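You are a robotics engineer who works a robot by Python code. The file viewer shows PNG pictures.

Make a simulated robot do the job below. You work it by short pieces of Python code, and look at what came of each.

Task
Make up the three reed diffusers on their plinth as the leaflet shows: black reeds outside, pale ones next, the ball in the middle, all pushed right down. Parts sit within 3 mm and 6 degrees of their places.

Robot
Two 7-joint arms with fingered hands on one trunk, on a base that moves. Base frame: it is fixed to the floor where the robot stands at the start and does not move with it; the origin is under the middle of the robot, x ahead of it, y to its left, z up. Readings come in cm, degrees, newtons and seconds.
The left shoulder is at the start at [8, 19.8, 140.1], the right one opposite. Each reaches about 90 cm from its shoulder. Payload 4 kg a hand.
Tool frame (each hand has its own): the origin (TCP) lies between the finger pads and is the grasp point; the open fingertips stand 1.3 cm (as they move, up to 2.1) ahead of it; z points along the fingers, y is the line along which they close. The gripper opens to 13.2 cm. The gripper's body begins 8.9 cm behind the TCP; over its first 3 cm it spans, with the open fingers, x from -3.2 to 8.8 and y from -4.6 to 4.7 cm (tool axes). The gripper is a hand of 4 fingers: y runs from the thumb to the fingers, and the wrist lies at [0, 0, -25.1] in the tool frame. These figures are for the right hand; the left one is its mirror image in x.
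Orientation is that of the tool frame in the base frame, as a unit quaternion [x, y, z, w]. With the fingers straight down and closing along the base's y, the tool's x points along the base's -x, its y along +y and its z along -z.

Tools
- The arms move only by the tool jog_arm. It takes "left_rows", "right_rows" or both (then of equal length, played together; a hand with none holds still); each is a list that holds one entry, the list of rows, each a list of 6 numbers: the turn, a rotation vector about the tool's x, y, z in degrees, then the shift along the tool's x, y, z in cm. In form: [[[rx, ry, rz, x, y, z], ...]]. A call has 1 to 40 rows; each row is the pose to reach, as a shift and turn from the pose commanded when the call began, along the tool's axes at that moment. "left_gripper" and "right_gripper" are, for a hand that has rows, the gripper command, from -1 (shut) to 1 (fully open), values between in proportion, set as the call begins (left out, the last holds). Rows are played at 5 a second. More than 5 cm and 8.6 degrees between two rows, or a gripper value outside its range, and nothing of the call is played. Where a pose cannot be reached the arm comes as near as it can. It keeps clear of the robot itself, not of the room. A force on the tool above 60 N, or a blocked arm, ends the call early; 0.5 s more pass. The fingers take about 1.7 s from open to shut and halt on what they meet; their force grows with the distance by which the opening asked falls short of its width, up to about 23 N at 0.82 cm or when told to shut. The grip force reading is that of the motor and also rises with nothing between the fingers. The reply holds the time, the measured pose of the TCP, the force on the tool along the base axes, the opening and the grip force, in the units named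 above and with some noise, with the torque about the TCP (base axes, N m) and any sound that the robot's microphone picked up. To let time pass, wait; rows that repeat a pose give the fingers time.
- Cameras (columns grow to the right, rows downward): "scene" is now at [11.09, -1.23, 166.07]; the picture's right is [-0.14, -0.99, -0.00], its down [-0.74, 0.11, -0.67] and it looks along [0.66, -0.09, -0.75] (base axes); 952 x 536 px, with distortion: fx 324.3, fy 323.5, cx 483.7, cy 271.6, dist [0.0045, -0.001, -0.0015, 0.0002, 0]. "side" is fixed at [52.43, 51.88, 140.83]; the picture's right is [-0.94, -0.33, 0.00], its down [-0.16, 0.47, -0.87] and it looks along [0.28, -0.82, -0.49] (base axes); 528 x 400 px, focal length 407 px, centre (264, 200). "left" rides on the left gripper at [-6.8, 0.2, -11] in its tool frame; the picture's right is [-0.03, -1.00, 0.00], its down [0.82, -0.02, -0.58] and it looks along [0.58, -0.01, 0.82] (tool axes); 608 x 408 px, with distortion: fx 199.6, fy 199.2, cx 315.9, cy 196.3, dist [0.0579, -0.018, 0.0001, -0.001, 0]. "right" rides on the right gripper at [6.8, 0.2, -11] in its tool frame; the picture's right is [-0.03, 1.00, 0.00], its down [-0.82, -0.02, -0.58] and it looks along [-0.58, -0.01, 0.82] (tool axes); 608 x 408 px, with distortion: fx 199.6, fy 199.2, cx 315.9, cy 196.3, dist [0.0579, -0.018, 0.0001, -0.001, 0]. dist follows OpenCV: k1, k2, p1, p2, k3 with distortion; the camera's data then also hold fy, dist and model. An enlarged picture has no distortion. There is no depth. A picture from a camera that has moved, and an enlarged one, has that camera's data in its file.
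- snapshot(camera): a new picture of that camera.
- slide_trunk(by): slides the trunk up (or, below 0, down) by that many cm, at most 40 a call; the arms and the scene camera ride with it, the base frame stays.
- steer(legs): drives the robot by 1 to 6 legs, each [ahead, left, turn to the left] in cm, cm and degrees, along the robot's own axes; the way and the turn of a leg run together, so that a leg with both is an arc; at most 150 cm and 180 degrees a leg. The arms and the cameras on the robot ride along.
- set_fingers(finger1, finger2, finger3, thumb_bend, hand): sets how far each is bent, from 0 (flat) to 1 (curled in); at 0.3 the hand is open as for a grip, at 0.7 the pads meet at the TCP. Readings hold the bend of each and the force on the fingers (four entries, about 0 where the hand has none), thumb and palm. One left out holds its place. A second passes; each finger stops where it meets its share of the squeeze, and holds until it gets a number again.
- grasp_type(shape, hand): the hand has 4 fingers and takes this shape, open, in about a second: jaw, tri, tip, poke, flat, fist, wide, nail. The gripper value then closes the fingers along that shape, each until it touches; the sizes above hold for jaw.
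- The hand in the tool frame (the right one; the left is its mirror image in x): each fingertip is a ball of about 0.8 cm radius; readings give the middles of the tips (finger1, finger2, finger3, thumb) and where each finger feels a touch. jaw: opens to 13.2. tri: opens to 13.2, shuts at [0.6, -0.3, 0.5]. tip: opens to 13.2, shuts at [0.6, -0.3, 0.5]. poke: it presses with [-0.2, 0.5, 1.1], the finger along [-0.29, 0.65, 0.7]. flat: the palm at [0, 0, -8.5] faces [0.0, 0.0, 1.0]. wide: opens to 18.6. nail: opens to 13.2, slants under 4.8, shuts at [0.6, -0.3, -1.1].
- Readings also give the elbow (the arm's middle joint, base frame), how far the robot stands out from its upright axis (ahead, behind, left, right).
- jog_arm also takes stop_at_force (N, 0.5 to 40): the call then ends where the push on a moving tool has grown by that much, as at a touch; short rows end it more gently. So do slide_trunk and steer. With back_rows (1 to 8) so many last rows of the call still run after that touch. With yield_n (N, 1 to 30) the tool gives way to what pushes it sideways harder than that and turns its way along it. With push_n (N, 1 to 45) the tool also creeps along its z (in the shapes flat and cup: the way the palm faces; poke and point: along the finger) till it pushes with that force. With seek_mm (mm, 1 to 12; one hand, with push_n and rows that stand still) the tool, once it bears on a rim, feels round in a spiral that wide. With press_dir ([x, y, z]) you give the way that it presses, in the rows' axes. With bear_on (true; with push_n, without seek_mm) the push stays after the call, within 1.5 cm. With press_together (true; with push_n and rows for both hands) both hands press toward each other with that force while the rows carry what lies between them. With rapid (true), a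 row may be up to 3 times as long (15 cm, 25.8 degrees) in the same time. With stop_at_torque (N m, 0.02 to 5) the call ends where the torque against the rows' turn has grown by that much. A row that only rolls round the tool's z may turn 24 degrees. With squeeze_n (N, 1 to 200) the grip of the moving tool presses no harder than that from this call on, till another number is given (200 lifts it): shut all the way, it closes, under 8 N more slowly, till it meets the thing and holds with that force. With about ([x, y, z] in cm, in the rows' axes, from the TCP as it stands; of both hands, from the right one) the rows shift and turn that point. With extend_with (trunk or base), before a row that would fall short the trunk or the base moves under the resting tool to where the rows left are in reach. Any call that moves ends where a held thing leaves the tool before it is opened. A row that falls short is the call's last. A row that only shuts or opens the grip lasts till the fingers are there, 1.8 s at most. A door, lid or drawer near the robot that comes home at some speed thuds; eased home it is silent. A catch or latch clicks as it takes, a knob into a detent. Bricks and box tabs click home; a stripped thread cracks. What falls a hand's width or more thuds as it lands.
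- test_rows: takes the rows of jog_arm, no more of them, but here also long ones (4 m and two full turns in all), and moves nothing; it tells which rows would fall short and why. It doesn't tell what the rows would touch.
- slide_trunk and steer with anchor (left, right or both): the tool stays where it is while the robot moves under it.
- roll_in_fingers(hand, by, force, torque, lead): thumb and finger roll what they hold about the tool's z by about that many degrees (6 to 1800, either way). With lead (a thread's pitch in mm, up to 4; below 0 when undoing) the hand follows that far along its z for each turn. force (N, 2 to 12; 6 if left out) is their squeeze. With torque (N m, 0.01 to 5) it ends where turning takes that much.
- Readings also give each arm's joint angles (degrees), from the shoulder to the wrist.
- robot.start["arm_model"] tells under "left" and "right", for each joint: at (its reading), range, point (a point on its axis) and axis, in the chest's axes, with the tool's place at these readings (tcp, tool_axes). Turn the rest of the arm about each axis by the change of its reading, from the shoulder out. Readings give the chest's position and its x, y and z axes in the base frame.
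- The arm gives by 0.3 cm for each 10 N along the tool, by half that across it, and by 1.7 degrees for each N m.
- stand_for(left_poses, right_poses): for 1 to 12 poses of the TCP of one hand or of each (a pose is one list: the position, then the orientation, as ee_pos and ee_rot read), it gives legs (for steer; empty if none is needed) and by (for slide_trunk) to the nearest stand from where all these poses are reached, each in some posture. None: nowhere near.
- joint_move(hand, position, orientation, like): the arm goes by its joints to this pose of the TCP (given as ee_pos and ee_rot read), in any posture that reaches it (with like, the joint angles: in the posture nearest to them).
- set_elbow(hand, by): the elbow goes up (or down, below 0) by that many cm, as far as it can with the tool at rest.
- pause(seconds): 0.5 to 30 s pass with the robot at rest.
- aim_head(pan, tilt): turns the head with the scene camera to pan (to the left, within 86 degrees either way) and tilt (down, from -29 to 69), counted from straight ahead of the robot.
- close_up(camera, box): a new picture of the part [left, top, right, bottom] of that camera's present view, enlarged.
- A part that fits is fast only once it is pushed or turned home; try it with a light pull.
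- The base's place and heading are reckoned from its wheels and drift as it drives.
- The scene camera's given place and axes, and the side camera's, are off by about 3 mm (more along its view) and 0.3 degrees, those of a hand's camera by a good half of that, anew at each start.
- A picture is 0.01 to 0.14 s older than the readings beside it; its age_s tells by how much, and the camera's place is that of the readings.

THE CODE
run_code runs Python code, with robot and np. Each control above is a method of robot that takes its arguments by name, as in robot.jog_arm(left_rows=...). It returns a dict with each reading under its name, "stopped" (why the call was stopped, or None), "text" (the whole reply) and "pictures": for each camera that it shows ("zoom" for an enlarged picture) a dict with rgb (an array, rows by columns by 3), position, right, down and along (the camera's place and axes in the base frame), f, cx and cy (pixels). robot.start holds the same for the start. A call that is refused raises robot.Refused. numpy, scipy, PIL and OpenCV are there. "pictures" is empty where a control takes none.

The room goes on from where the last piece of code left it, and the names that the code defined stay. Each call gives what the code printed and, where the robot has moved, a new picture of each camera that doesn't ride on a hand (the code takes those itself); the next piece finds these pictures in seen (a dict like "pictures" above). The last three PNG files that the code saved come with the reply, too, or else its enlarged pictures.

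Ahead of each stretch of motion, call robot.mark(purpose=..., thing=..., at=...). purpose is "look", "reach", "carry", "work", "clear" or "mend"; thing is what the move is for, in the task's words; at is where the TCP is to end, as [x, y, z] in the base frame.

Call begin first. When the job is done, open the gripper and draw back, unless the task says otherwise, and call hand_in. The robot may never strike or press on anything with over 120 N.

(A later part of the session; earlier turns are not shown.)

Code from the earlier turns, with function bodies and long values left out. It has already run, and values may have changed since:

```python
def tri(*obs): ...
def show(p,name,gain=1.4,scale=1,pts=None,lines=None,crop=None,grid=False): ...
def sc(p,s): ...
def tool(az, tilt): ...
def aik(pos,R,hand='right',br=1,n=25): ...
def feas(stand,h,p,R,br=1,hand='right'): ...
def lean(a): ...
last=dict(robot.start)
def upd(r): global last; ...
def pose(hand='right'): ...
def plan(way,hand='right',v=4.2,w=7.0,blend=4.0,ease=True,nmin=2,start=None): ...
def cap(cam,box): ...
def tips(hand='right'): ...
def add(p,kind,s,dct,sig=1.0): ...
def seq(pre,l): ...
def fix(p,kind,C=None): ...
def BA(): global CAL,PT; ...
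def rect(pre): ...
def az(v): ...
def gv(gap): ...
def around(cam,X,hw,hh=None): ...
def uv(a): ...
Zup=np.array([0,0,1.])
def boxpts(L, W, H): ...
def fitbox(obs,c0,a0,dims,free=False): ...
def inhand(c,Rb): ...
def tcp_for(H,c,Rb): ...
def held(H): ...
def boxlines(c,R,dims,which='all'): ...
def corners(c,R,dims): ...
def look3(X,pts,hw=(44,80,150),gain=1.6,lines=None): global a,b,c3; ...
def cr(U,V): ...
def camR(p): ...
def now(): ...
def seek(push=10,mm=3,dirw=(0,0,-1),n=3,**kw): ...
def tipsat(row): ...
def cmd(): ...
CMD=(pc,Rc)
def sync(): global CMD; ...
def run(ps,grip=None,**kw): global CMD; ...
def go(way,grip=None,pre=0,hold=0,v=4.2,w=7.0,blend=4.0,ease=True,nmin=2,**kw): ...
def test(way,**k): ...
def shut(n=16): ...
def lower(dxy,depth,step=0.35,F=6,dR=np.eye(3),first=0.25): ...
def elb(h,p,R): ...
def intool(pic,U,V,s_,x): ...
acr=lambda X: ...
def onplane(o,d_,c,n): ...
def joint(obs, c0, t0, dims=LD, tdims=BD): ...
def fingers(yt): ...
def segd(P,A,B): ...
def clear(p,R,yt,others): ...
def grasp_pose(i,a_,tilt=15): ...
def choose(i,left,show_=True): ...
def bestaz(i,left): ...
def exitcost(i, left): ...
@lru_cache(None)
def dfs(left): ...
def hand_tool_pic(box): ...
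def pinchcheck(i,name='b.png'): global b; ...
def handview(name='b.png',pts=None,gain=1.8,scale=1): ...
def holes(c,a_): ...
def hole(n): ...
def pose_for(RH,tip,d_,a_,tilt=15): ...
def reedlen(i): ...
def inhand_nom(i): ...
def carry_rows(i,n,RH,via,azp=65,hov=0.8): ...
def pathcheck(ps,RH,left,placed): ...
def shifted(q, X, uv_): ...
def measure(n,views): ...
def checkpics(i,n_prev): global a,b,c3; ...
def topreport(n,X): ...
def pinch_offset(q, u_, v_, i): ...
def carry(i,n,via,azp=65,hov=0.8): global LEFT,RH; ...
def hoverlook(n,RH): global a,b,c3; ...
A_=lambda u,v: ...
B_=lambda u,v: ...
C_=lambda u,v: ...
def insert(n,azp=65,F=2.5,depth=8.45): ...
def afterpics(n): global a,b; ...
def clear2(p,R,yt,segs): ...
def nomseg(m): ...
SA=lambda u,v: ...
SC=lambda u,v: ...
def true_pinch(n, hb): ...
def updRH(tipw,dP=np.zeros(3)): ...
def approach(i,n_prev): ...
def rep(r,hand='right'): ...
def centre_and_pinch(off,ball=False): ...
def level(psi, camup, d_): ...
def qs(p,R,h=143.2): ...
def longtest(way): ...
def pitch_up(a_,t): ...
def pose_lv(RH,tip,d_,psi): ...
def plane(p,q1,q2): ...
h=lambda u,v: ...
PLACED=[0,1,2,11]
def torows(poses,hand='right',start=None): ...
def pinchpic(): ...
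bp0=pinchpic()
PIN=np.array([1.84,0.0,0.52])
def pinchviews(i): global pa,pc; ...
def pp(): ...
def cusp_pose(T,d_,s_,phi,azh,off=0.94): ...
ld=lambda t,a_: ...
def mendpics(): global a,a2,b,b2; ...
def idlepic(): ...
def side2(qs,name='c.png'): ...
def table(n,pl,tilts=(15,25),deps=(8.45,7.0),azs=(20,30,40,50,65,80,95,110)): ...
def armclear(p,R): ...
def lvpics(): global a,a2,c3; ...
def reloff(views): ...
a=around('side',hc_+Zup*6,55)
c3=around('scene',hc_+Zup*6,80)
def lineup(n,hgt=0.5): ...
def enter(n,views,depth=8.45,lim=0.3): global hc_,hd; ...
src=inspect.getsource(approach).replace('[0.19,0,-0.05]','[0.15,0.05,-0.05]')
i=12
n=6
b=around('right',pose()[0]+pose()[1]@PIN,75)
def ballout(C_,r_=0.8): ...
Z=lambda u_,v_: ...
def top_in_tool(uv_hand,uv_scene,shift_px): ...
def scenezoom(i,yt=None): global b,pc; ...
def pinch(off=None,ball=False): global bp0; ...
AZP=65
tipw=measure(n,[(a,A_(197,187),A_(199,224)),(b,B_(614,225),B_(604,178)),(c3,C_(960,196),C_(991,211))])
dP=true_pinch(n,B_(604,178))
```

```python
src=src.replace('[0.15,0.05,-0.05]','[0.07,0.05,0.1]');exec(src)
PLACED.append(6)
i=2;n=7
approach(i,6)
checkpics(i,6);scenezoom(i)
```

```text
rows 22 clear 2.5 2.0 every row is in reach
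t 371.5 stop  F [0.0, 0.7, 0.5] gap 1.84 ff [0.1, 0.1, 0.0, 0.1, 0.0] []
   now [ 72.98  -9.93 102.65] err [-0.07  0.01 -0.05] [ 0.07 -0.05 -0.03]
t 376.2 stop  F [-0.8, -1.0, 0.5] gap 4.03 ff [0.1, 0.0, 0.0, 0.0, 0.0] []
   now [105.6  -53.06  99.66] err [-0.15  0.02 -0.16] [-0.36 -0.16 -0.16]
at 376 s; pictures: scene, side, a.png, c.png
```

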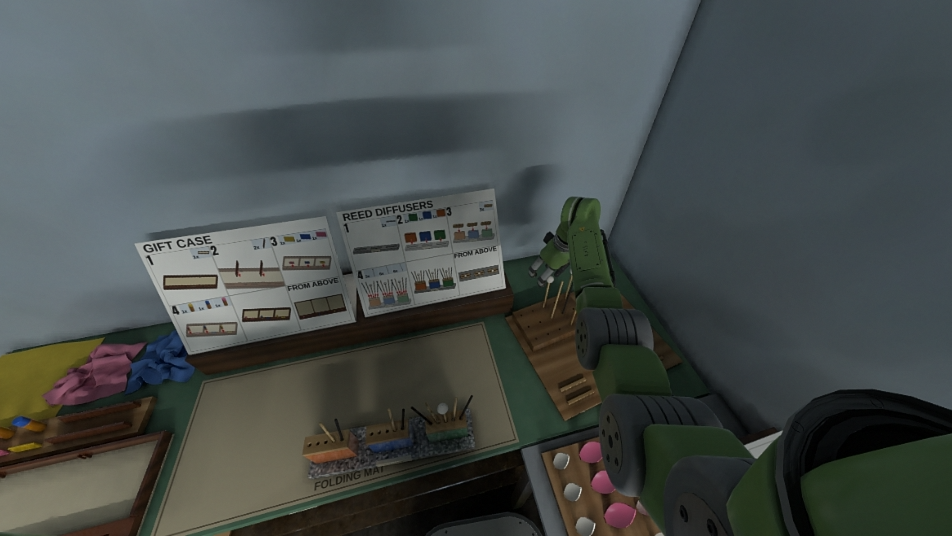

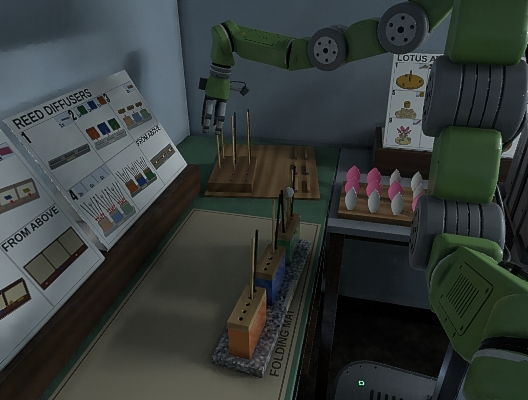

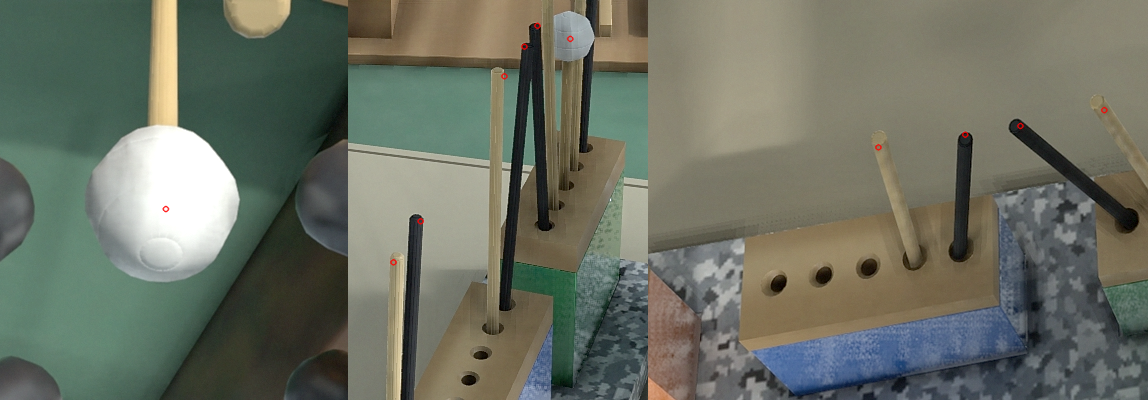

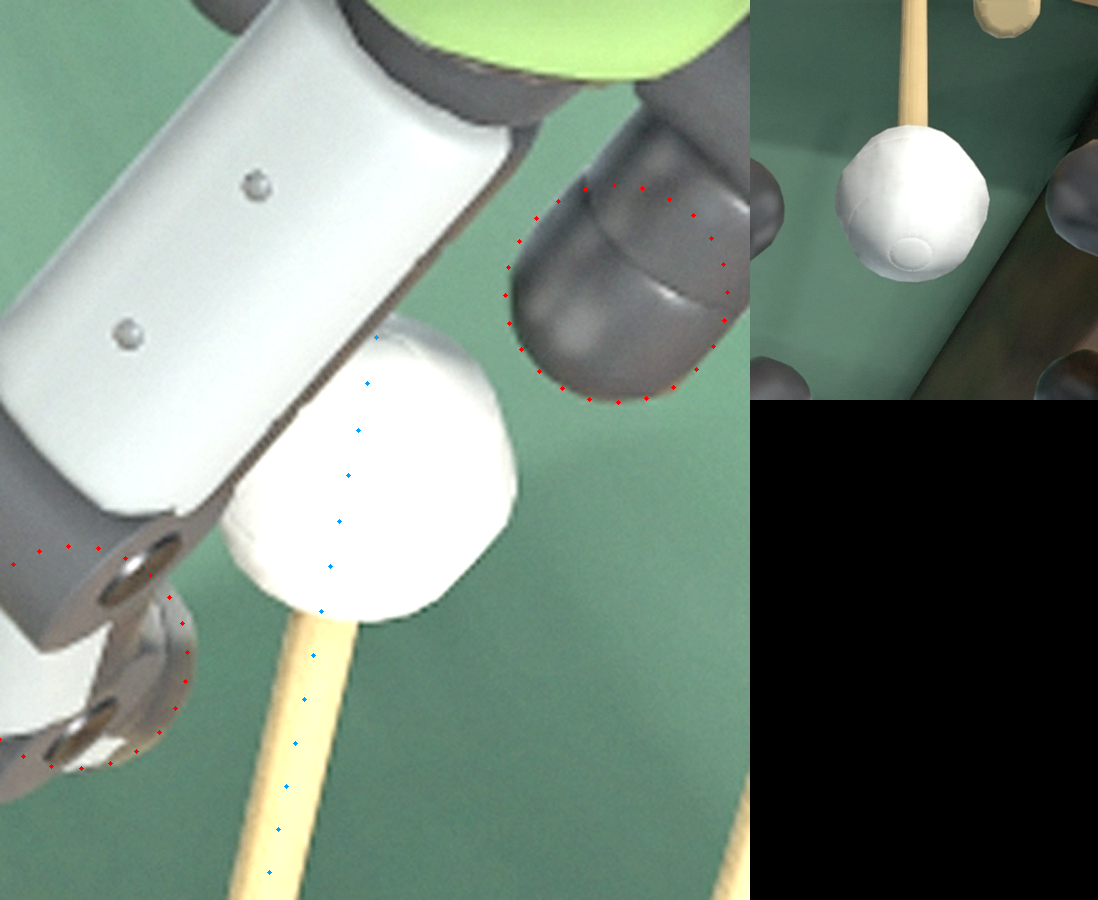

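```python
X,e=tri(SA(497,72),SC(879,136));topreport(6,X)
r=run([CMD]*3,grip=-1,squeeze_n=5);ff=last['right_finger forces']
if min(ff[0],ff[4])<3: r=run([CMD]*2);ff=last['right_finger forces']
print(r.get('right_touch'));bp0=pinchpic();assert min(ff[0],ff[4])>3
AZP=65
carry(i,n,[(101.5,-48.5,33),(86,-24,55)],azp=AZP,hov=1.1);pp()
```

```text
6 top [ 72.47 -11.27 103.14] out 11.6 lean fan -5.7 (nom -5.5 ) lean out 1.5 dev 1.5
t 378.1 stop  F [-0.1, 0.3, 0.3] gap 1.67 ff [0.1, 0.0, 0.1, 0.0, 0.2] []
   now [105.61 -53.07  99.69] err [-0.14  0.02 -0.13] [-0.38 -0.19 -0.16]
t 378.7 stop  F [0.0, -0.4, -0.4] gap 1.57 ff [3.7, 0.0, 0.0, 0.1, 3.6] []
   now [105.61 -53.07  99.69] err [-0.14  0.02 -0.13] [-0.39 -0.19 -0.16]
[[1.85, 1.01, 0.4], None, None, [1.78, -1.33, 0.43]]
rows 21 rack 3.9 placed 1.3 hand 3.6 every row is in reach
t 383.4 stop  F [0.0, 1.0, 0.3] gap 1.57 ff [3.5, 0.1, 0.0, 0.1, 3.6] []
   now [ 72.74  -6.85 109.89] err [-0.05  0.08  0.06] [-0.21  0.3  -0.09]
pred hole [[204.0, 225.0], [601.0, 178.0], [994.0, 206.0]]
[[1.92, 0.96, 0.43], None, None, [1.87, -1.35, 0.47]]
at 383 s; pictures: scene, side, a.png, b.png
```

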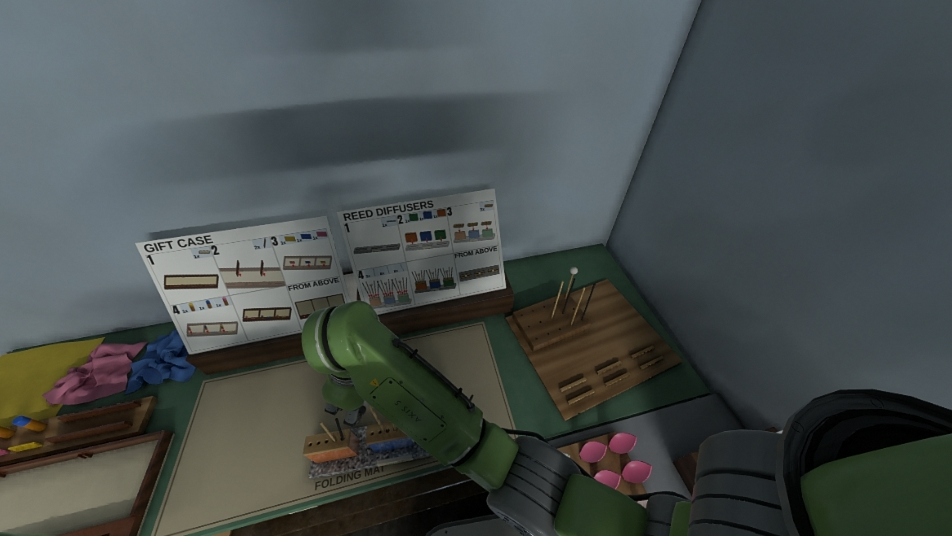

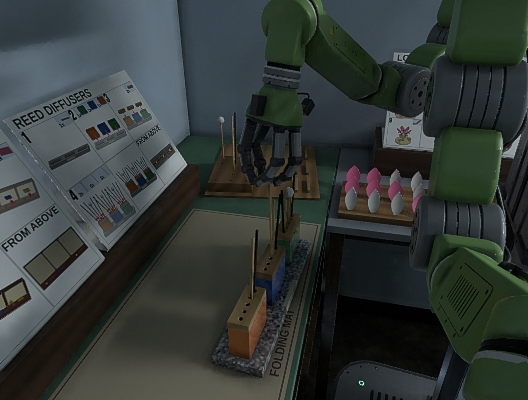

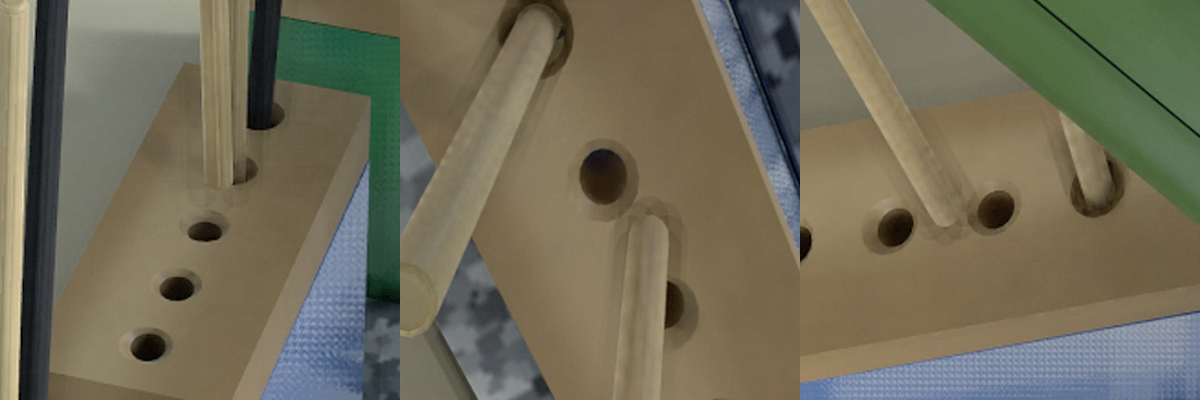

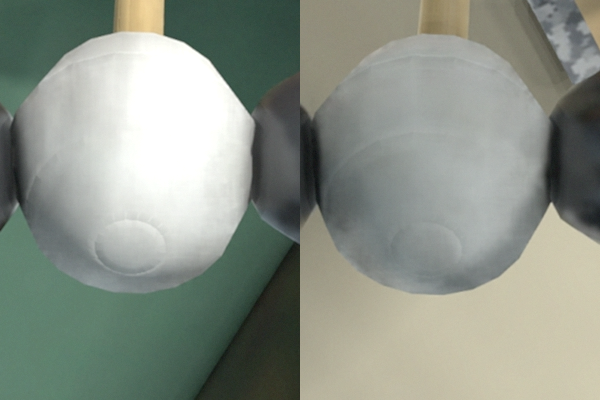

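```python
hc_,hd=hole(n)
tipw=measure(n,[(a,A_(218,182),A_(204,226)),(b,B_(650,234),B_(605,179)),(c3,C_(946,212),C_(994,208))])
dP=true_pinch(n,B_(605,179))
RH=updRH(tipw,dP*0.6+CMD[1]@np.array([0.03,-0.19,0]))
lineup(n)
```

```text
tip-hole [-0.39  0.44  1.39] along 1.39 off [-0.39  0.44  0.  ] [0.0, 0.02, 0.02]
pinch off [0.18 0.34 0.  ]
length 15.87 turn 2.7
t 384.4 stop  F [-0.5, 0.1, -0.1] gap 1.57 ff [3.4, 0.0, 0.0, 0.0, 3.6] []
   now [ 72.53  -7.02 108.93] err [ 0.05 -0.01 -0.01] [0.05 0.   0.04]
pred hole [[204.0, 225.0], [599.0, 178.0], [994.0, 211.0]]
at 384 s; pictures: scene, side, a.png
```

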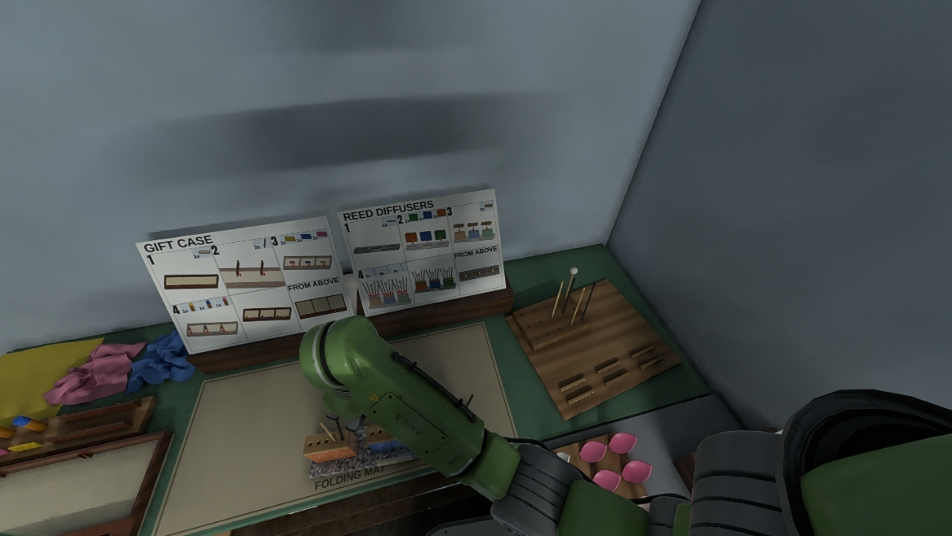

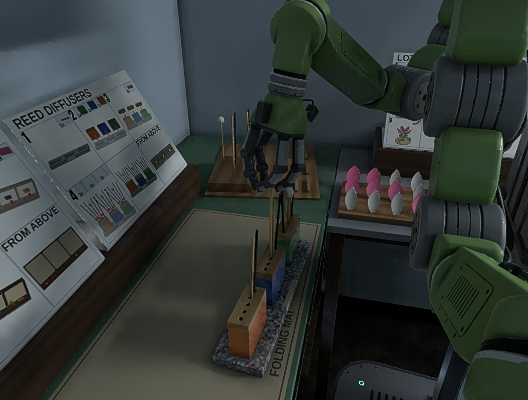

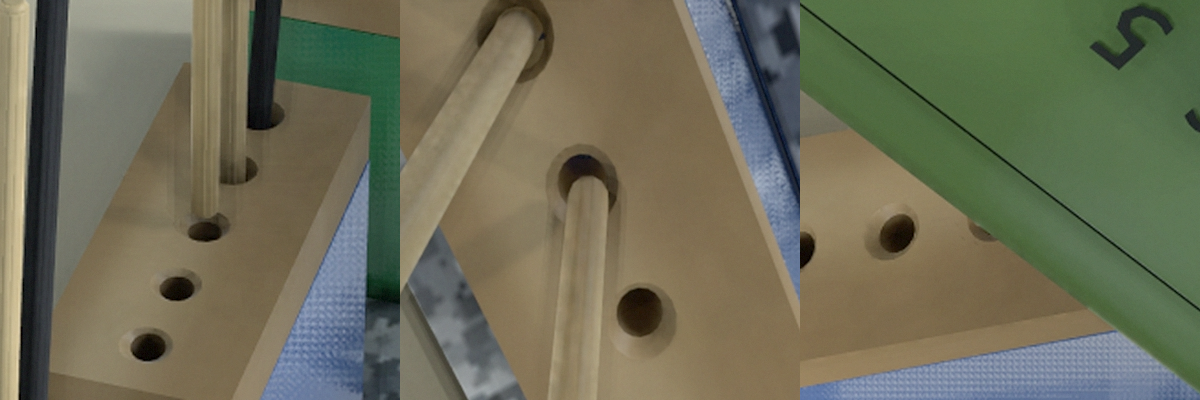

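```python
segs=[nomseg(m) for m in PLACED]
cl=[round(float(clear2(CMD[0]-hd*s_,CMD[1],yt,segs)),2) for s_ in (5,7,8.8) for yt in (1.6,2.7)];print(cl);assert min(cl)>0.5
enter(n,[(a,A_(205,212),A_(204,226)),(b,B_(587,196),B_(582,185))],depth=8.38)
```

```text
[1.26, 1.7, 1.07, 1.61, 0.97, 1.54]
height 0.35 off [-0.05  0.05  0.  ] [0.01, 0.01]
t 388.9 stop  F [0.6, 0.3, 1.0] gap 1.48 ff [0.0, 0.0, 0.1, 0.0, 0.1] []
   now [ 72.38  -6.99 100.02] err [-0.15  0.06 -0.19] [-0.    0.01 -0.01]
depth 8.38 None
[[1.8, 0.98, 0.39], None, None, [1.77, -1.29, 0.48]]
at 389 s; pictures: scene, side, a.png, b.png
```

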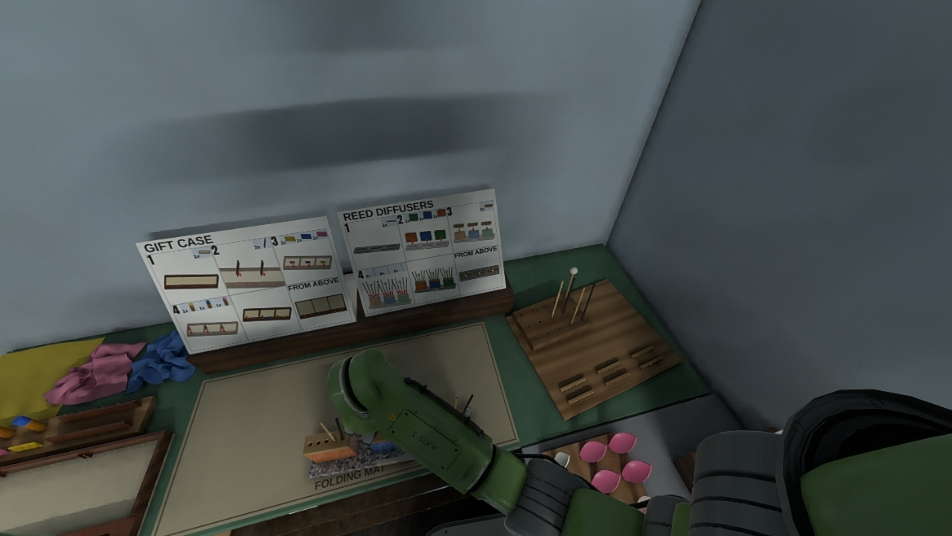

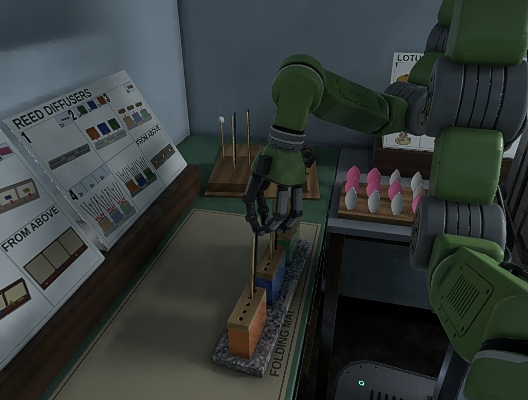

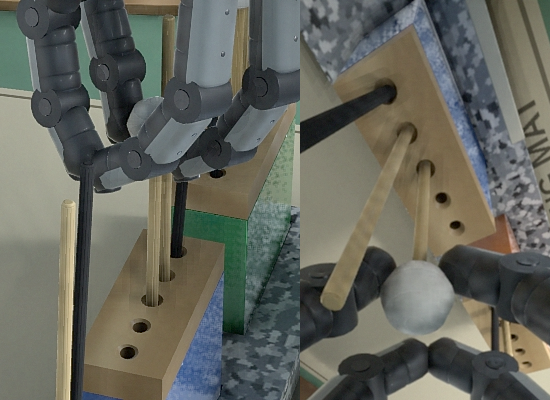

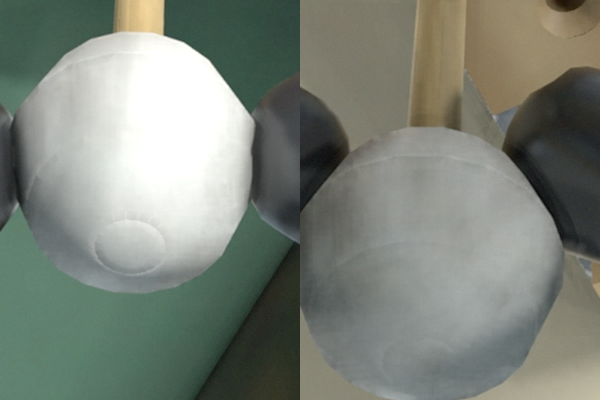

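```python
Xn=hc_+Zup*7.8
a=around('side',Xn,20);b=around('right',Xn,60)
show(a,'a.png',2,2,pts=[Xn]);show(b,'b.png',2,2,pts=[Xn])
print(last['right_fingertips'])
```

```text
[[1.82, 1.05, 0.37], [-1.8, 0.66, 0.42], [-1.76, -0.48, 0.51], [1.86, -1.61, 0.24]]
at 389 s; pictures: a.png, b.png
```

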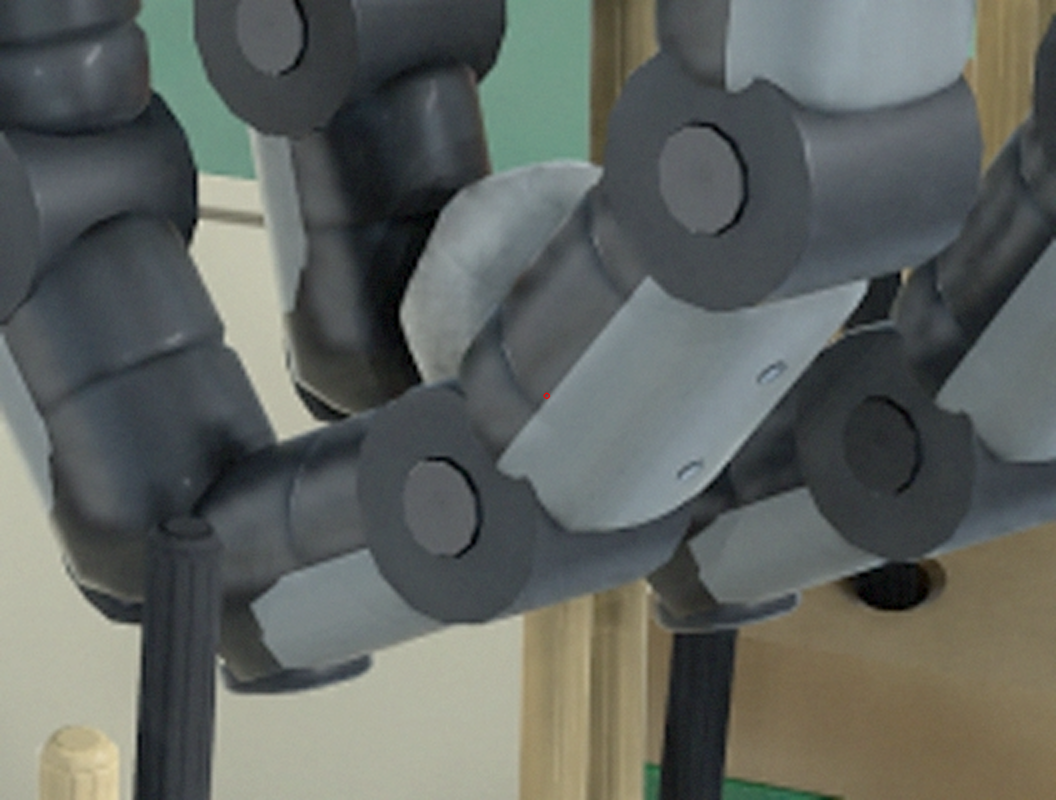

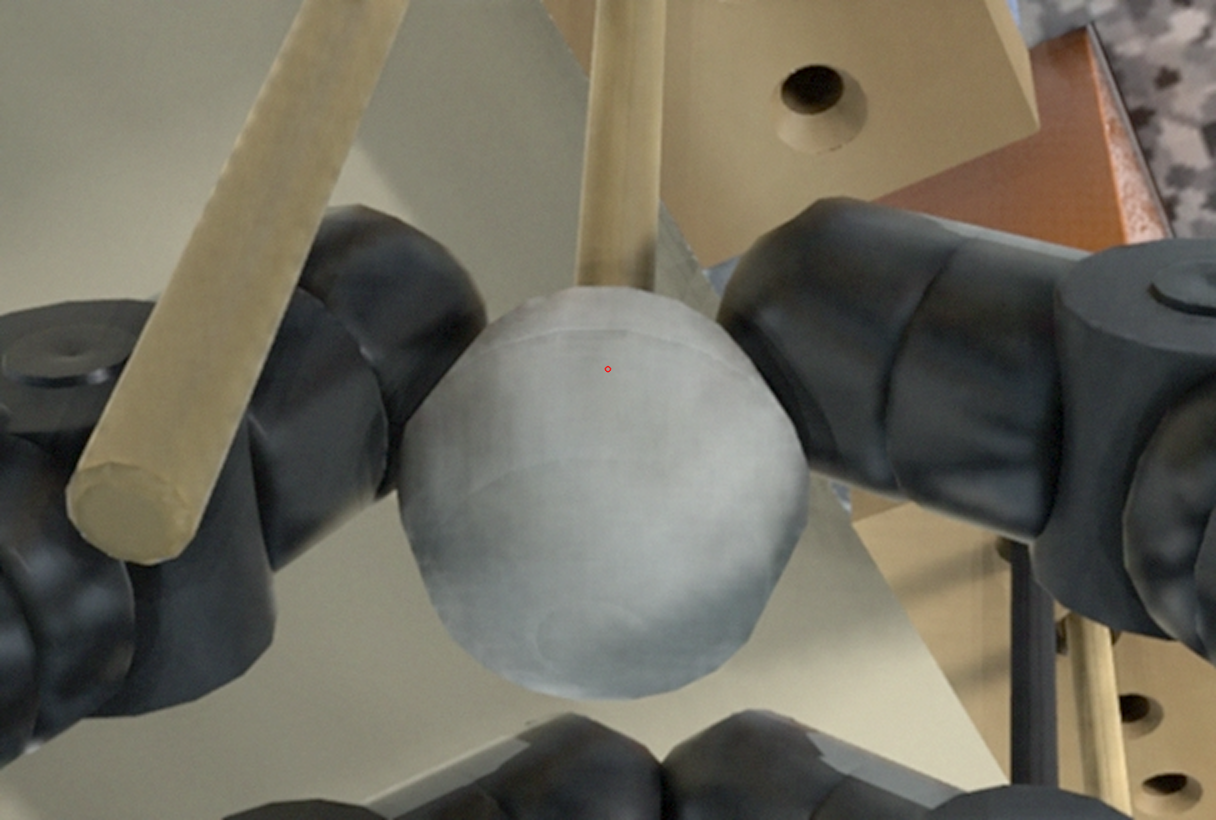

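```python
X,e=tri(sc(a,2)(553,312),sc(b,2)(603,492));topreport(7,X);print(e)
p,R=CMD
robot.mark(purpose='clear',thing='ball reed in the blue lid',at=[round(float(x),1) for x in p+Zup*7.2])
run([CMD]*3,grip=gv(3.8))
a=around('side',Xn,20);b=around('right',Xn,60)
show(a,'a.png',2,1,pts=[Xn]);show(b,'b.png',2,1,pts=[Xn])
```

```text
7 top [ 72.08  -8.26 100.25] out 8.65 lean fan 1.1 (nom 0 ) lean out -0.1 dev 1.1
[0.09, 0.09]
t 390.3 stop  F [1.7, -0.6, 0.2] gap 3.8 ff [0.1, 0.0, 0.1, 0.0, 0.1] []
   now [ 72.37  -6.98 100.03] err [-0.16  0.07 -0.18] [0.03 0.01 0.01]
at 390 s; pictures: scene, side, a.png, b.png
```

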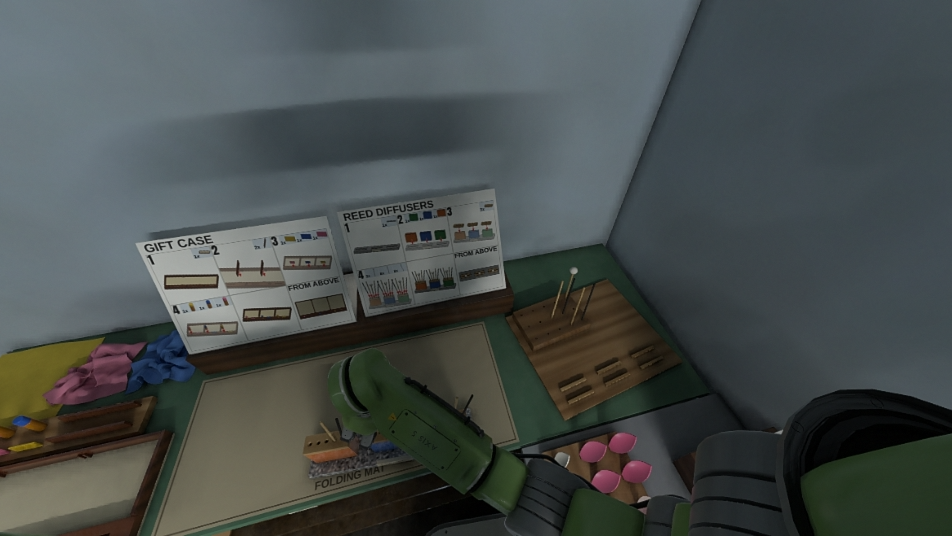

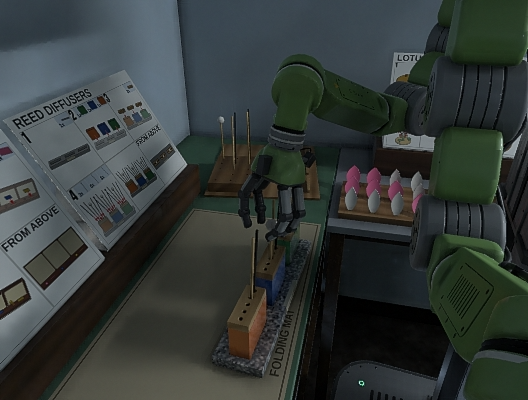

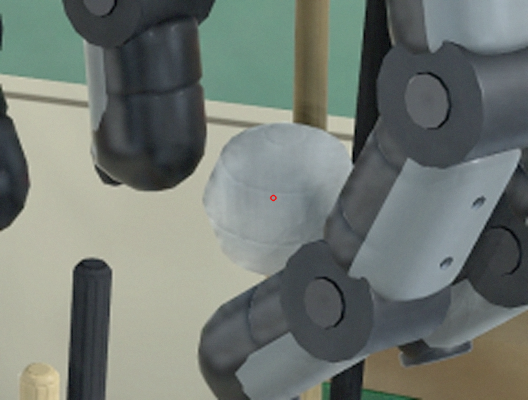

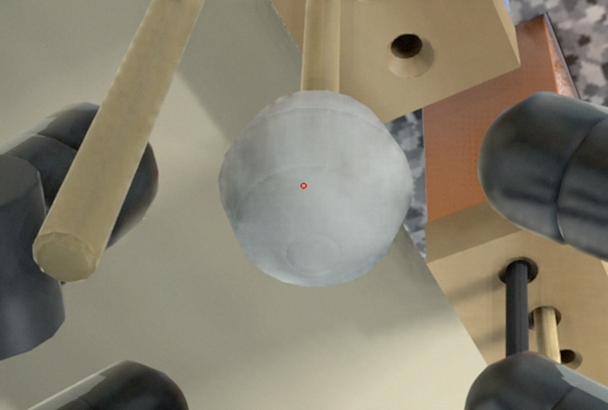

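```python
X,e=tri((a,279,200),(b,316,189));topreport(7,X)
PLACED.append(7)
src2=src.replace('def approach(','def approach_open(').replace('rel=[CMD]*2+','rel=[CMD]*0+');exec(src2)
i=7;n=8
approach_open(i,7)
checkpics(i,7);scenezoom(i)
```

```text
7 top [71.98 -8.33 99.44] out 7.84 lean fan 0.7 (nom 0 ) lean out -0.9 dev 1.1
rows 21 clear 1.7 1.7 every row is in reach
t 391.2 stop  F [-0.3, -0.3, 0.3] gap 3.82 ff [0.0, 0.1, 0.0, 0.0, 0.1] []
   now [ 72.48  -7.1  102.87] err [-0.05 -0.05  0.06] [0.07 0.04 0.09]
t 395.7 stop  F [-0.7, -0.1, 0.4] gap 2.0 ff [0.1, 0.0, 0.0, 0.1, 0.1] []
   now [100.27 -54.09 102.14] err [-0.14 -0.04 -0.04] [ 0.1   0.16 -0.18]
at 396 s; pictures: scene, side, a.png, c.png
```

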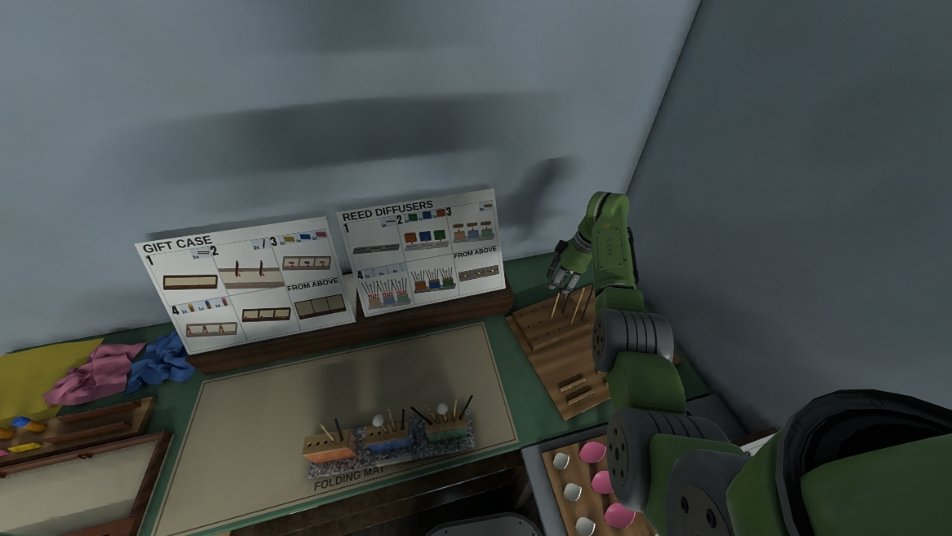

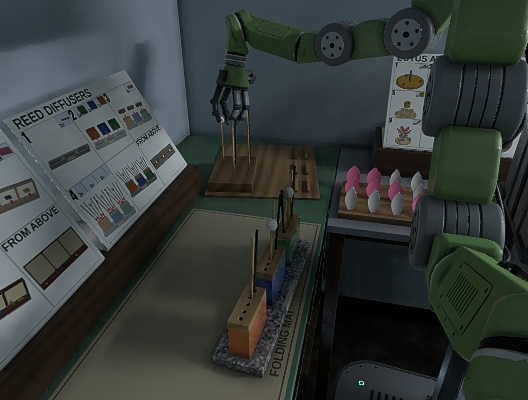

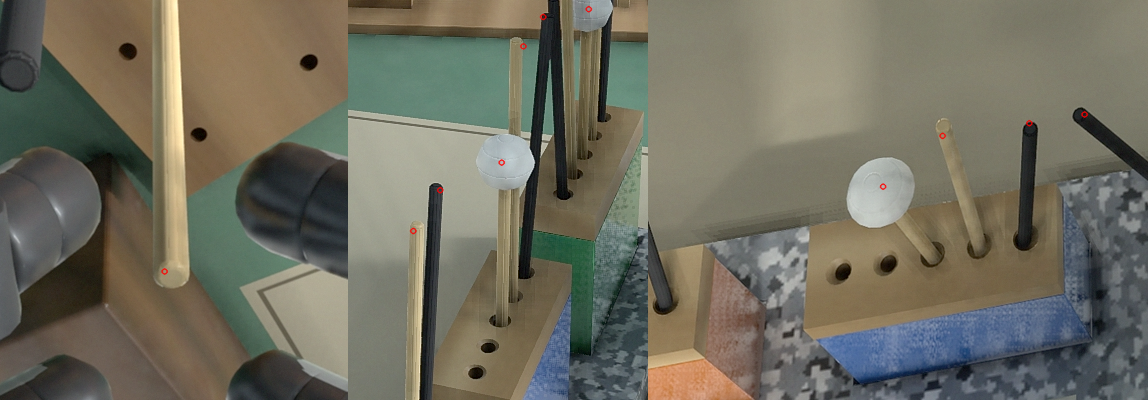

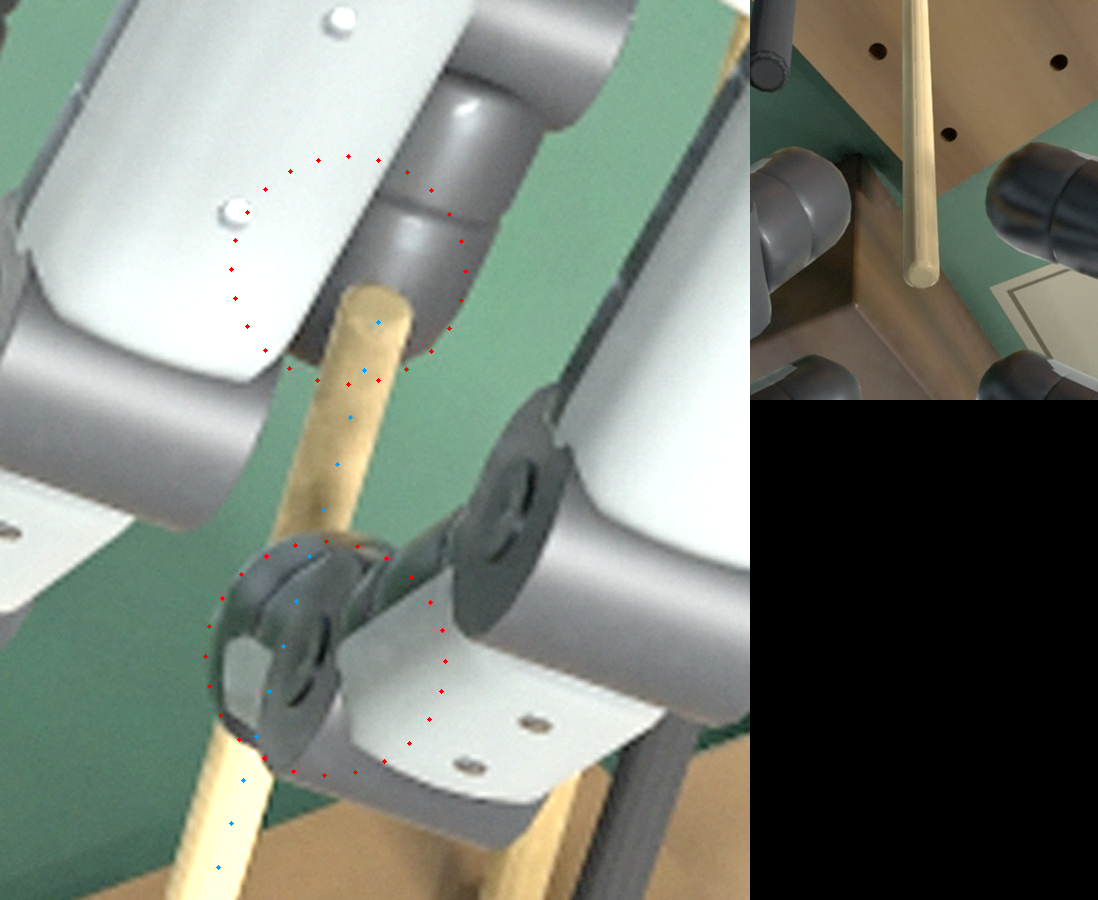

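```python
top_in_tool((172+130,273),(376,308),(7,-10))
ACT={0:None,3:[72.59,-18.54,103.11],4:[72.27,-15.79,102.92],5:[72.11,-14.04,102.88],6:[72.47,-11.27,103.14],7:[71.98,-8.33,99.44],10:[72.08,-1.0,102.83],11:[71.73,1.72,103.16]}
def segsA(): return [(hole(m)[0],np.array(ACT[m]),m%5==2) if ACT.get(m) is not None else nomseg(m) for m in PLACED]
def azscan(n,azs,tl=15,dep=8.45):
    hc_,hd=hole(n);ut=tool(0,tl).T@Zup;RHn=(PIN-ut*(16.15 if n%5==2 else 18.5),ut);S=segsA()
    print({a_:[round(float(min(clear2(*pose_for(RHn,hc_-hd*dd,hd,a_,tl),yt,S) for dd in (dep,dep-.5,dep-1,dep-2,dep-3))),2) for yt in ((1.6,2.7) if n%5==2 else (0.7,1.5))] for a_ in azs})
azscan(8,(15,20,25,30,35,40))
pinch();AZP=25
carry(i,n,[(96.5,-49,62),(85,-22,40)],azp=AZP,hov=1.1);pp()
```

```text
dep 1.48 off [-0.05 -0.03  0.01] [0.01, 0.01]
{15: [0.88, 0.61], 20: [0.9, 0.65], 25: [0.9, 0.54], 30: [0.62, 0.21], 35: [0.3, -0.08], 40: [0.03, -0.29]}
t 396.9 stop  F [-0.3, 0.3, -0.1] gap 0.06 ff [2.3, 0.0, 0.1, 0.0, 2.4] []
   now [100.26 -54.07 102.17] err [-0.15 -0.02 -0.01] [ 0.06  0.13 -0.21]
[[1.82, 0.35, 0.59], None, None, [1.81, -0.06, 0.56]] [[1.84, 1.07, 0.48], [-1.79, 0.64, 0.57], [-1.85, -0.72, 0.49], [1.94, -0.81, 0.48]]
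rows 21 rack 3.0 placed 0.8 hand 2.5 every row is in reach
t 401.6 stop  F [-0.2, 0.6, 0.1] gap 0.01 ff [3.3, 0.0, 0.1, 0.0, 3.2] []
   now [ 73.35  -3.91 112.05] err [-0.16  0.14  0.03] [0.19 0.16 0.04]
pred hole [[208.0, 228.0], [600.0, 179.0], [997.0, 210.0]]
[[1.83, 0.39, 0.46], None, None, [1.73, -0.11, 0.48]]
at 402 s; pictures: scene, side, a.png, b.png
```

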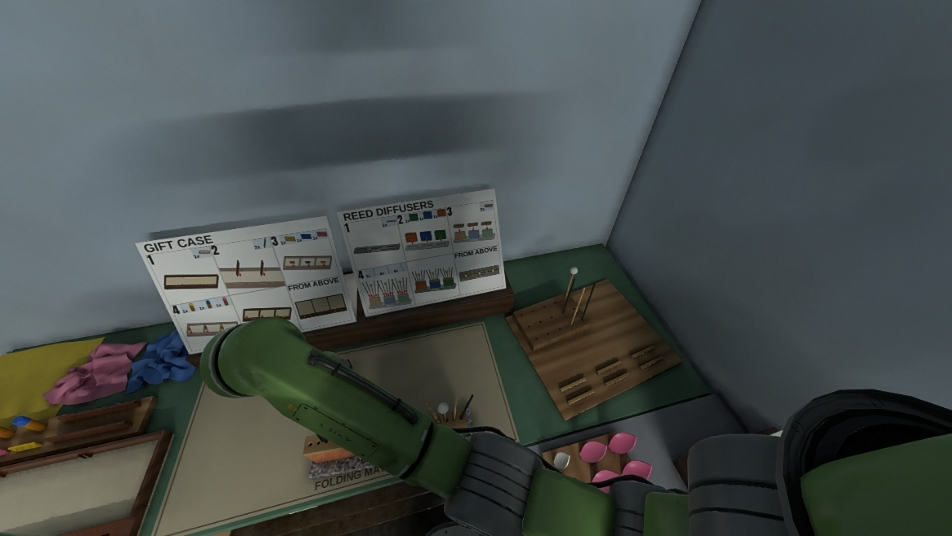

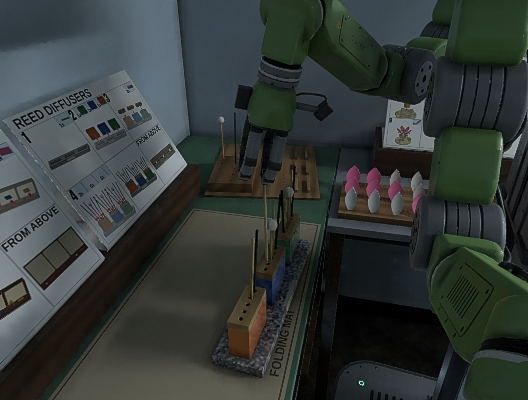

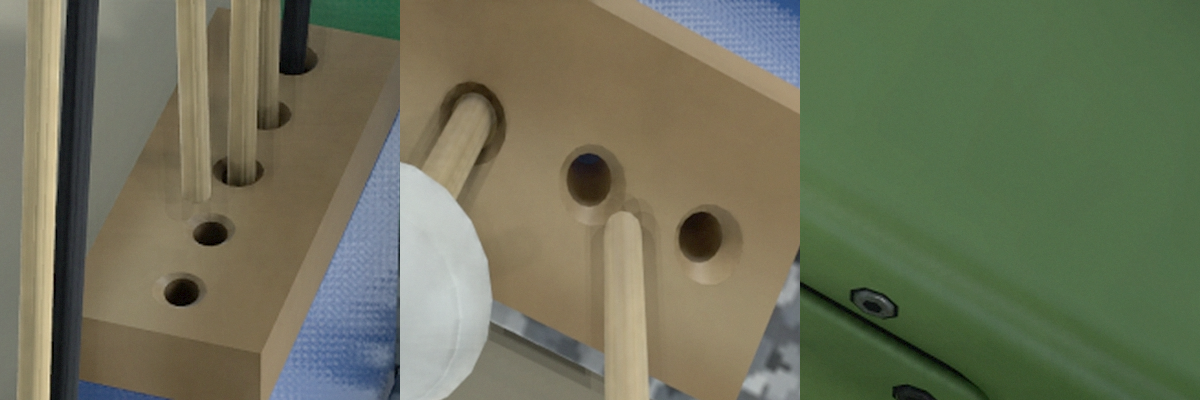

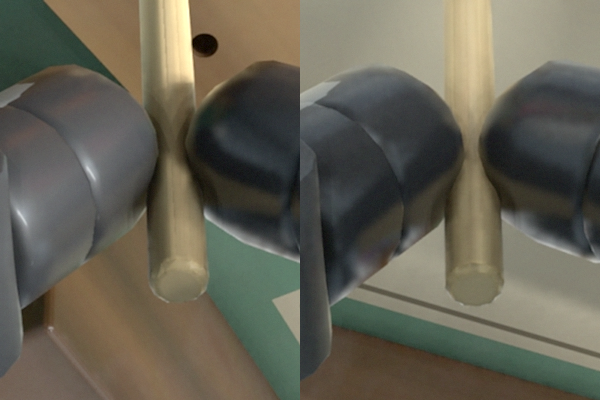

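```python
hc_,hd=hole(n)
tipw=measure(n,[(a,A_(196,196),A_(209,229)),(b,B_(623,228),B_(592,184))])
dP=true_pinch(n,B_(592,184))
RH=updRH(tipw,dP*0.6+CMD[1]@np.array([0,0.13,0]))
lineup(n)
```

```text
tip-hole [0.03 0.56 1.13] along 1.17 off [ 0.03  0.45 -0.04] [0.02, 0.02]
pinch off [0.03 0.26 0.  ]
length 18.44 turn 0.6
t 402.6 stop  F [0.5, -0.5, -0.7] gap 0.01 ff [3.3, 0.1, 0.0, 0.1, 3.3] []
   now [ 73.39  -4.13 111.31] err [-0.16  0.24 -0.06] [0.17 0.03 0.06]
pred hole [[208.0, 228.0], [598.0, 178.0], [998.0, 209.0]]
at 403 s; pictures: scene, side, a.png
```

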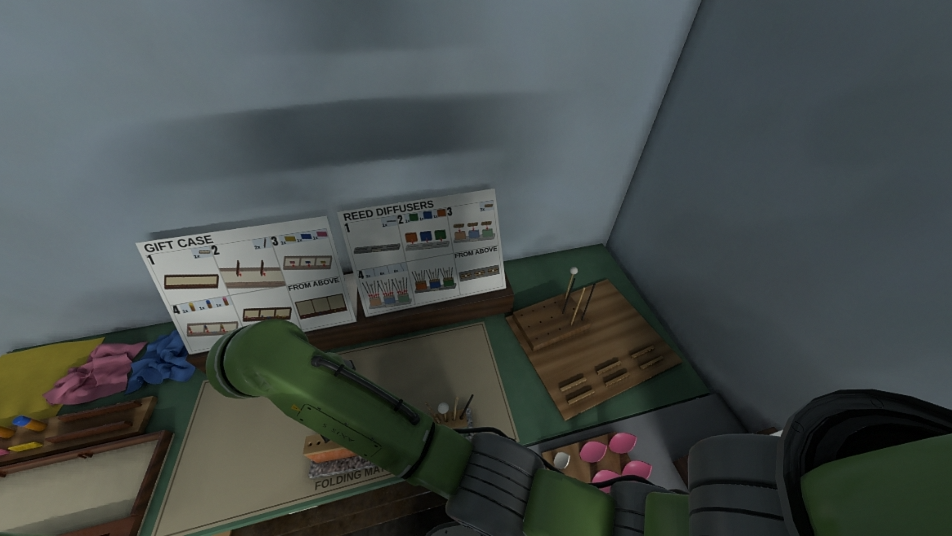

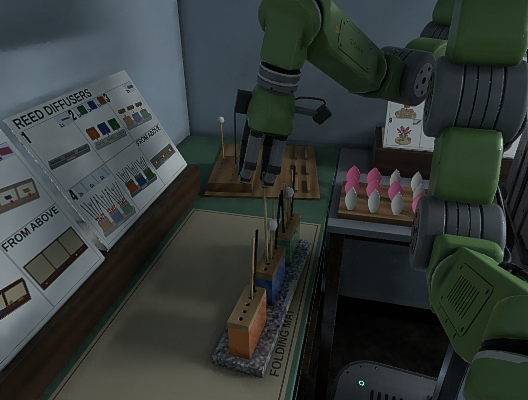

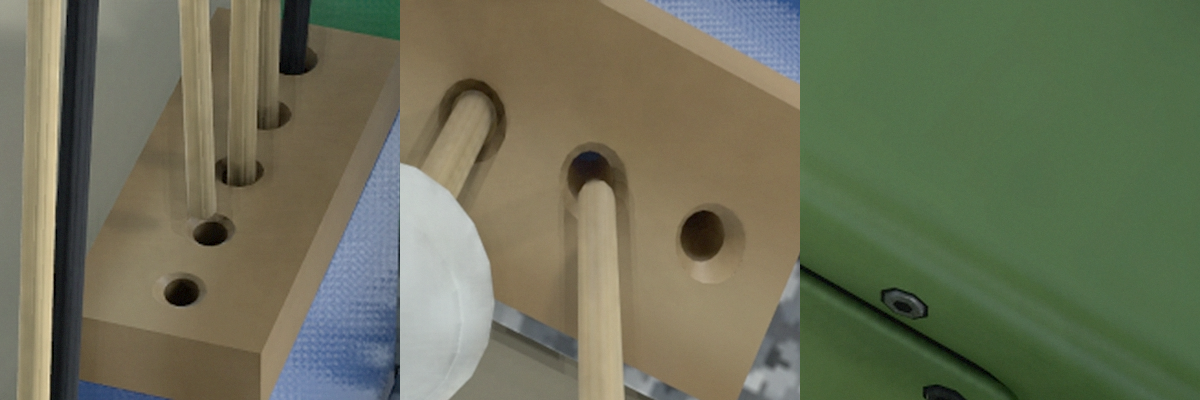

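```python
enter(n,[(a,A_(202,212),A_(209,229)),(b,B_(597,197),B_(593,182))],depth=8.38)
```

```text
height 0.44 off [ 0.06  0.07 -0.01] [0.03, 0.03]
t 407.1 stop  F [0.4, 0.0, 1.5] gap 0.01 ff [3.5, 0.0, 0.0, 0.0, 3.5] []
   now [ 73.42  -5.12 102.55] err [-0.09  0.17 -0.04] [ 0.18 -0.08  0.05]
depth 8.38 [[1.84, 0.43, 0.49], None, None, [1.76, -0.03, 0.49]]
[[1.84, 0.43, 0.49], None, None, [1.76, -0.03, 0.49]]
at 407 s; pictures: scene, side, a.png, b.png
```

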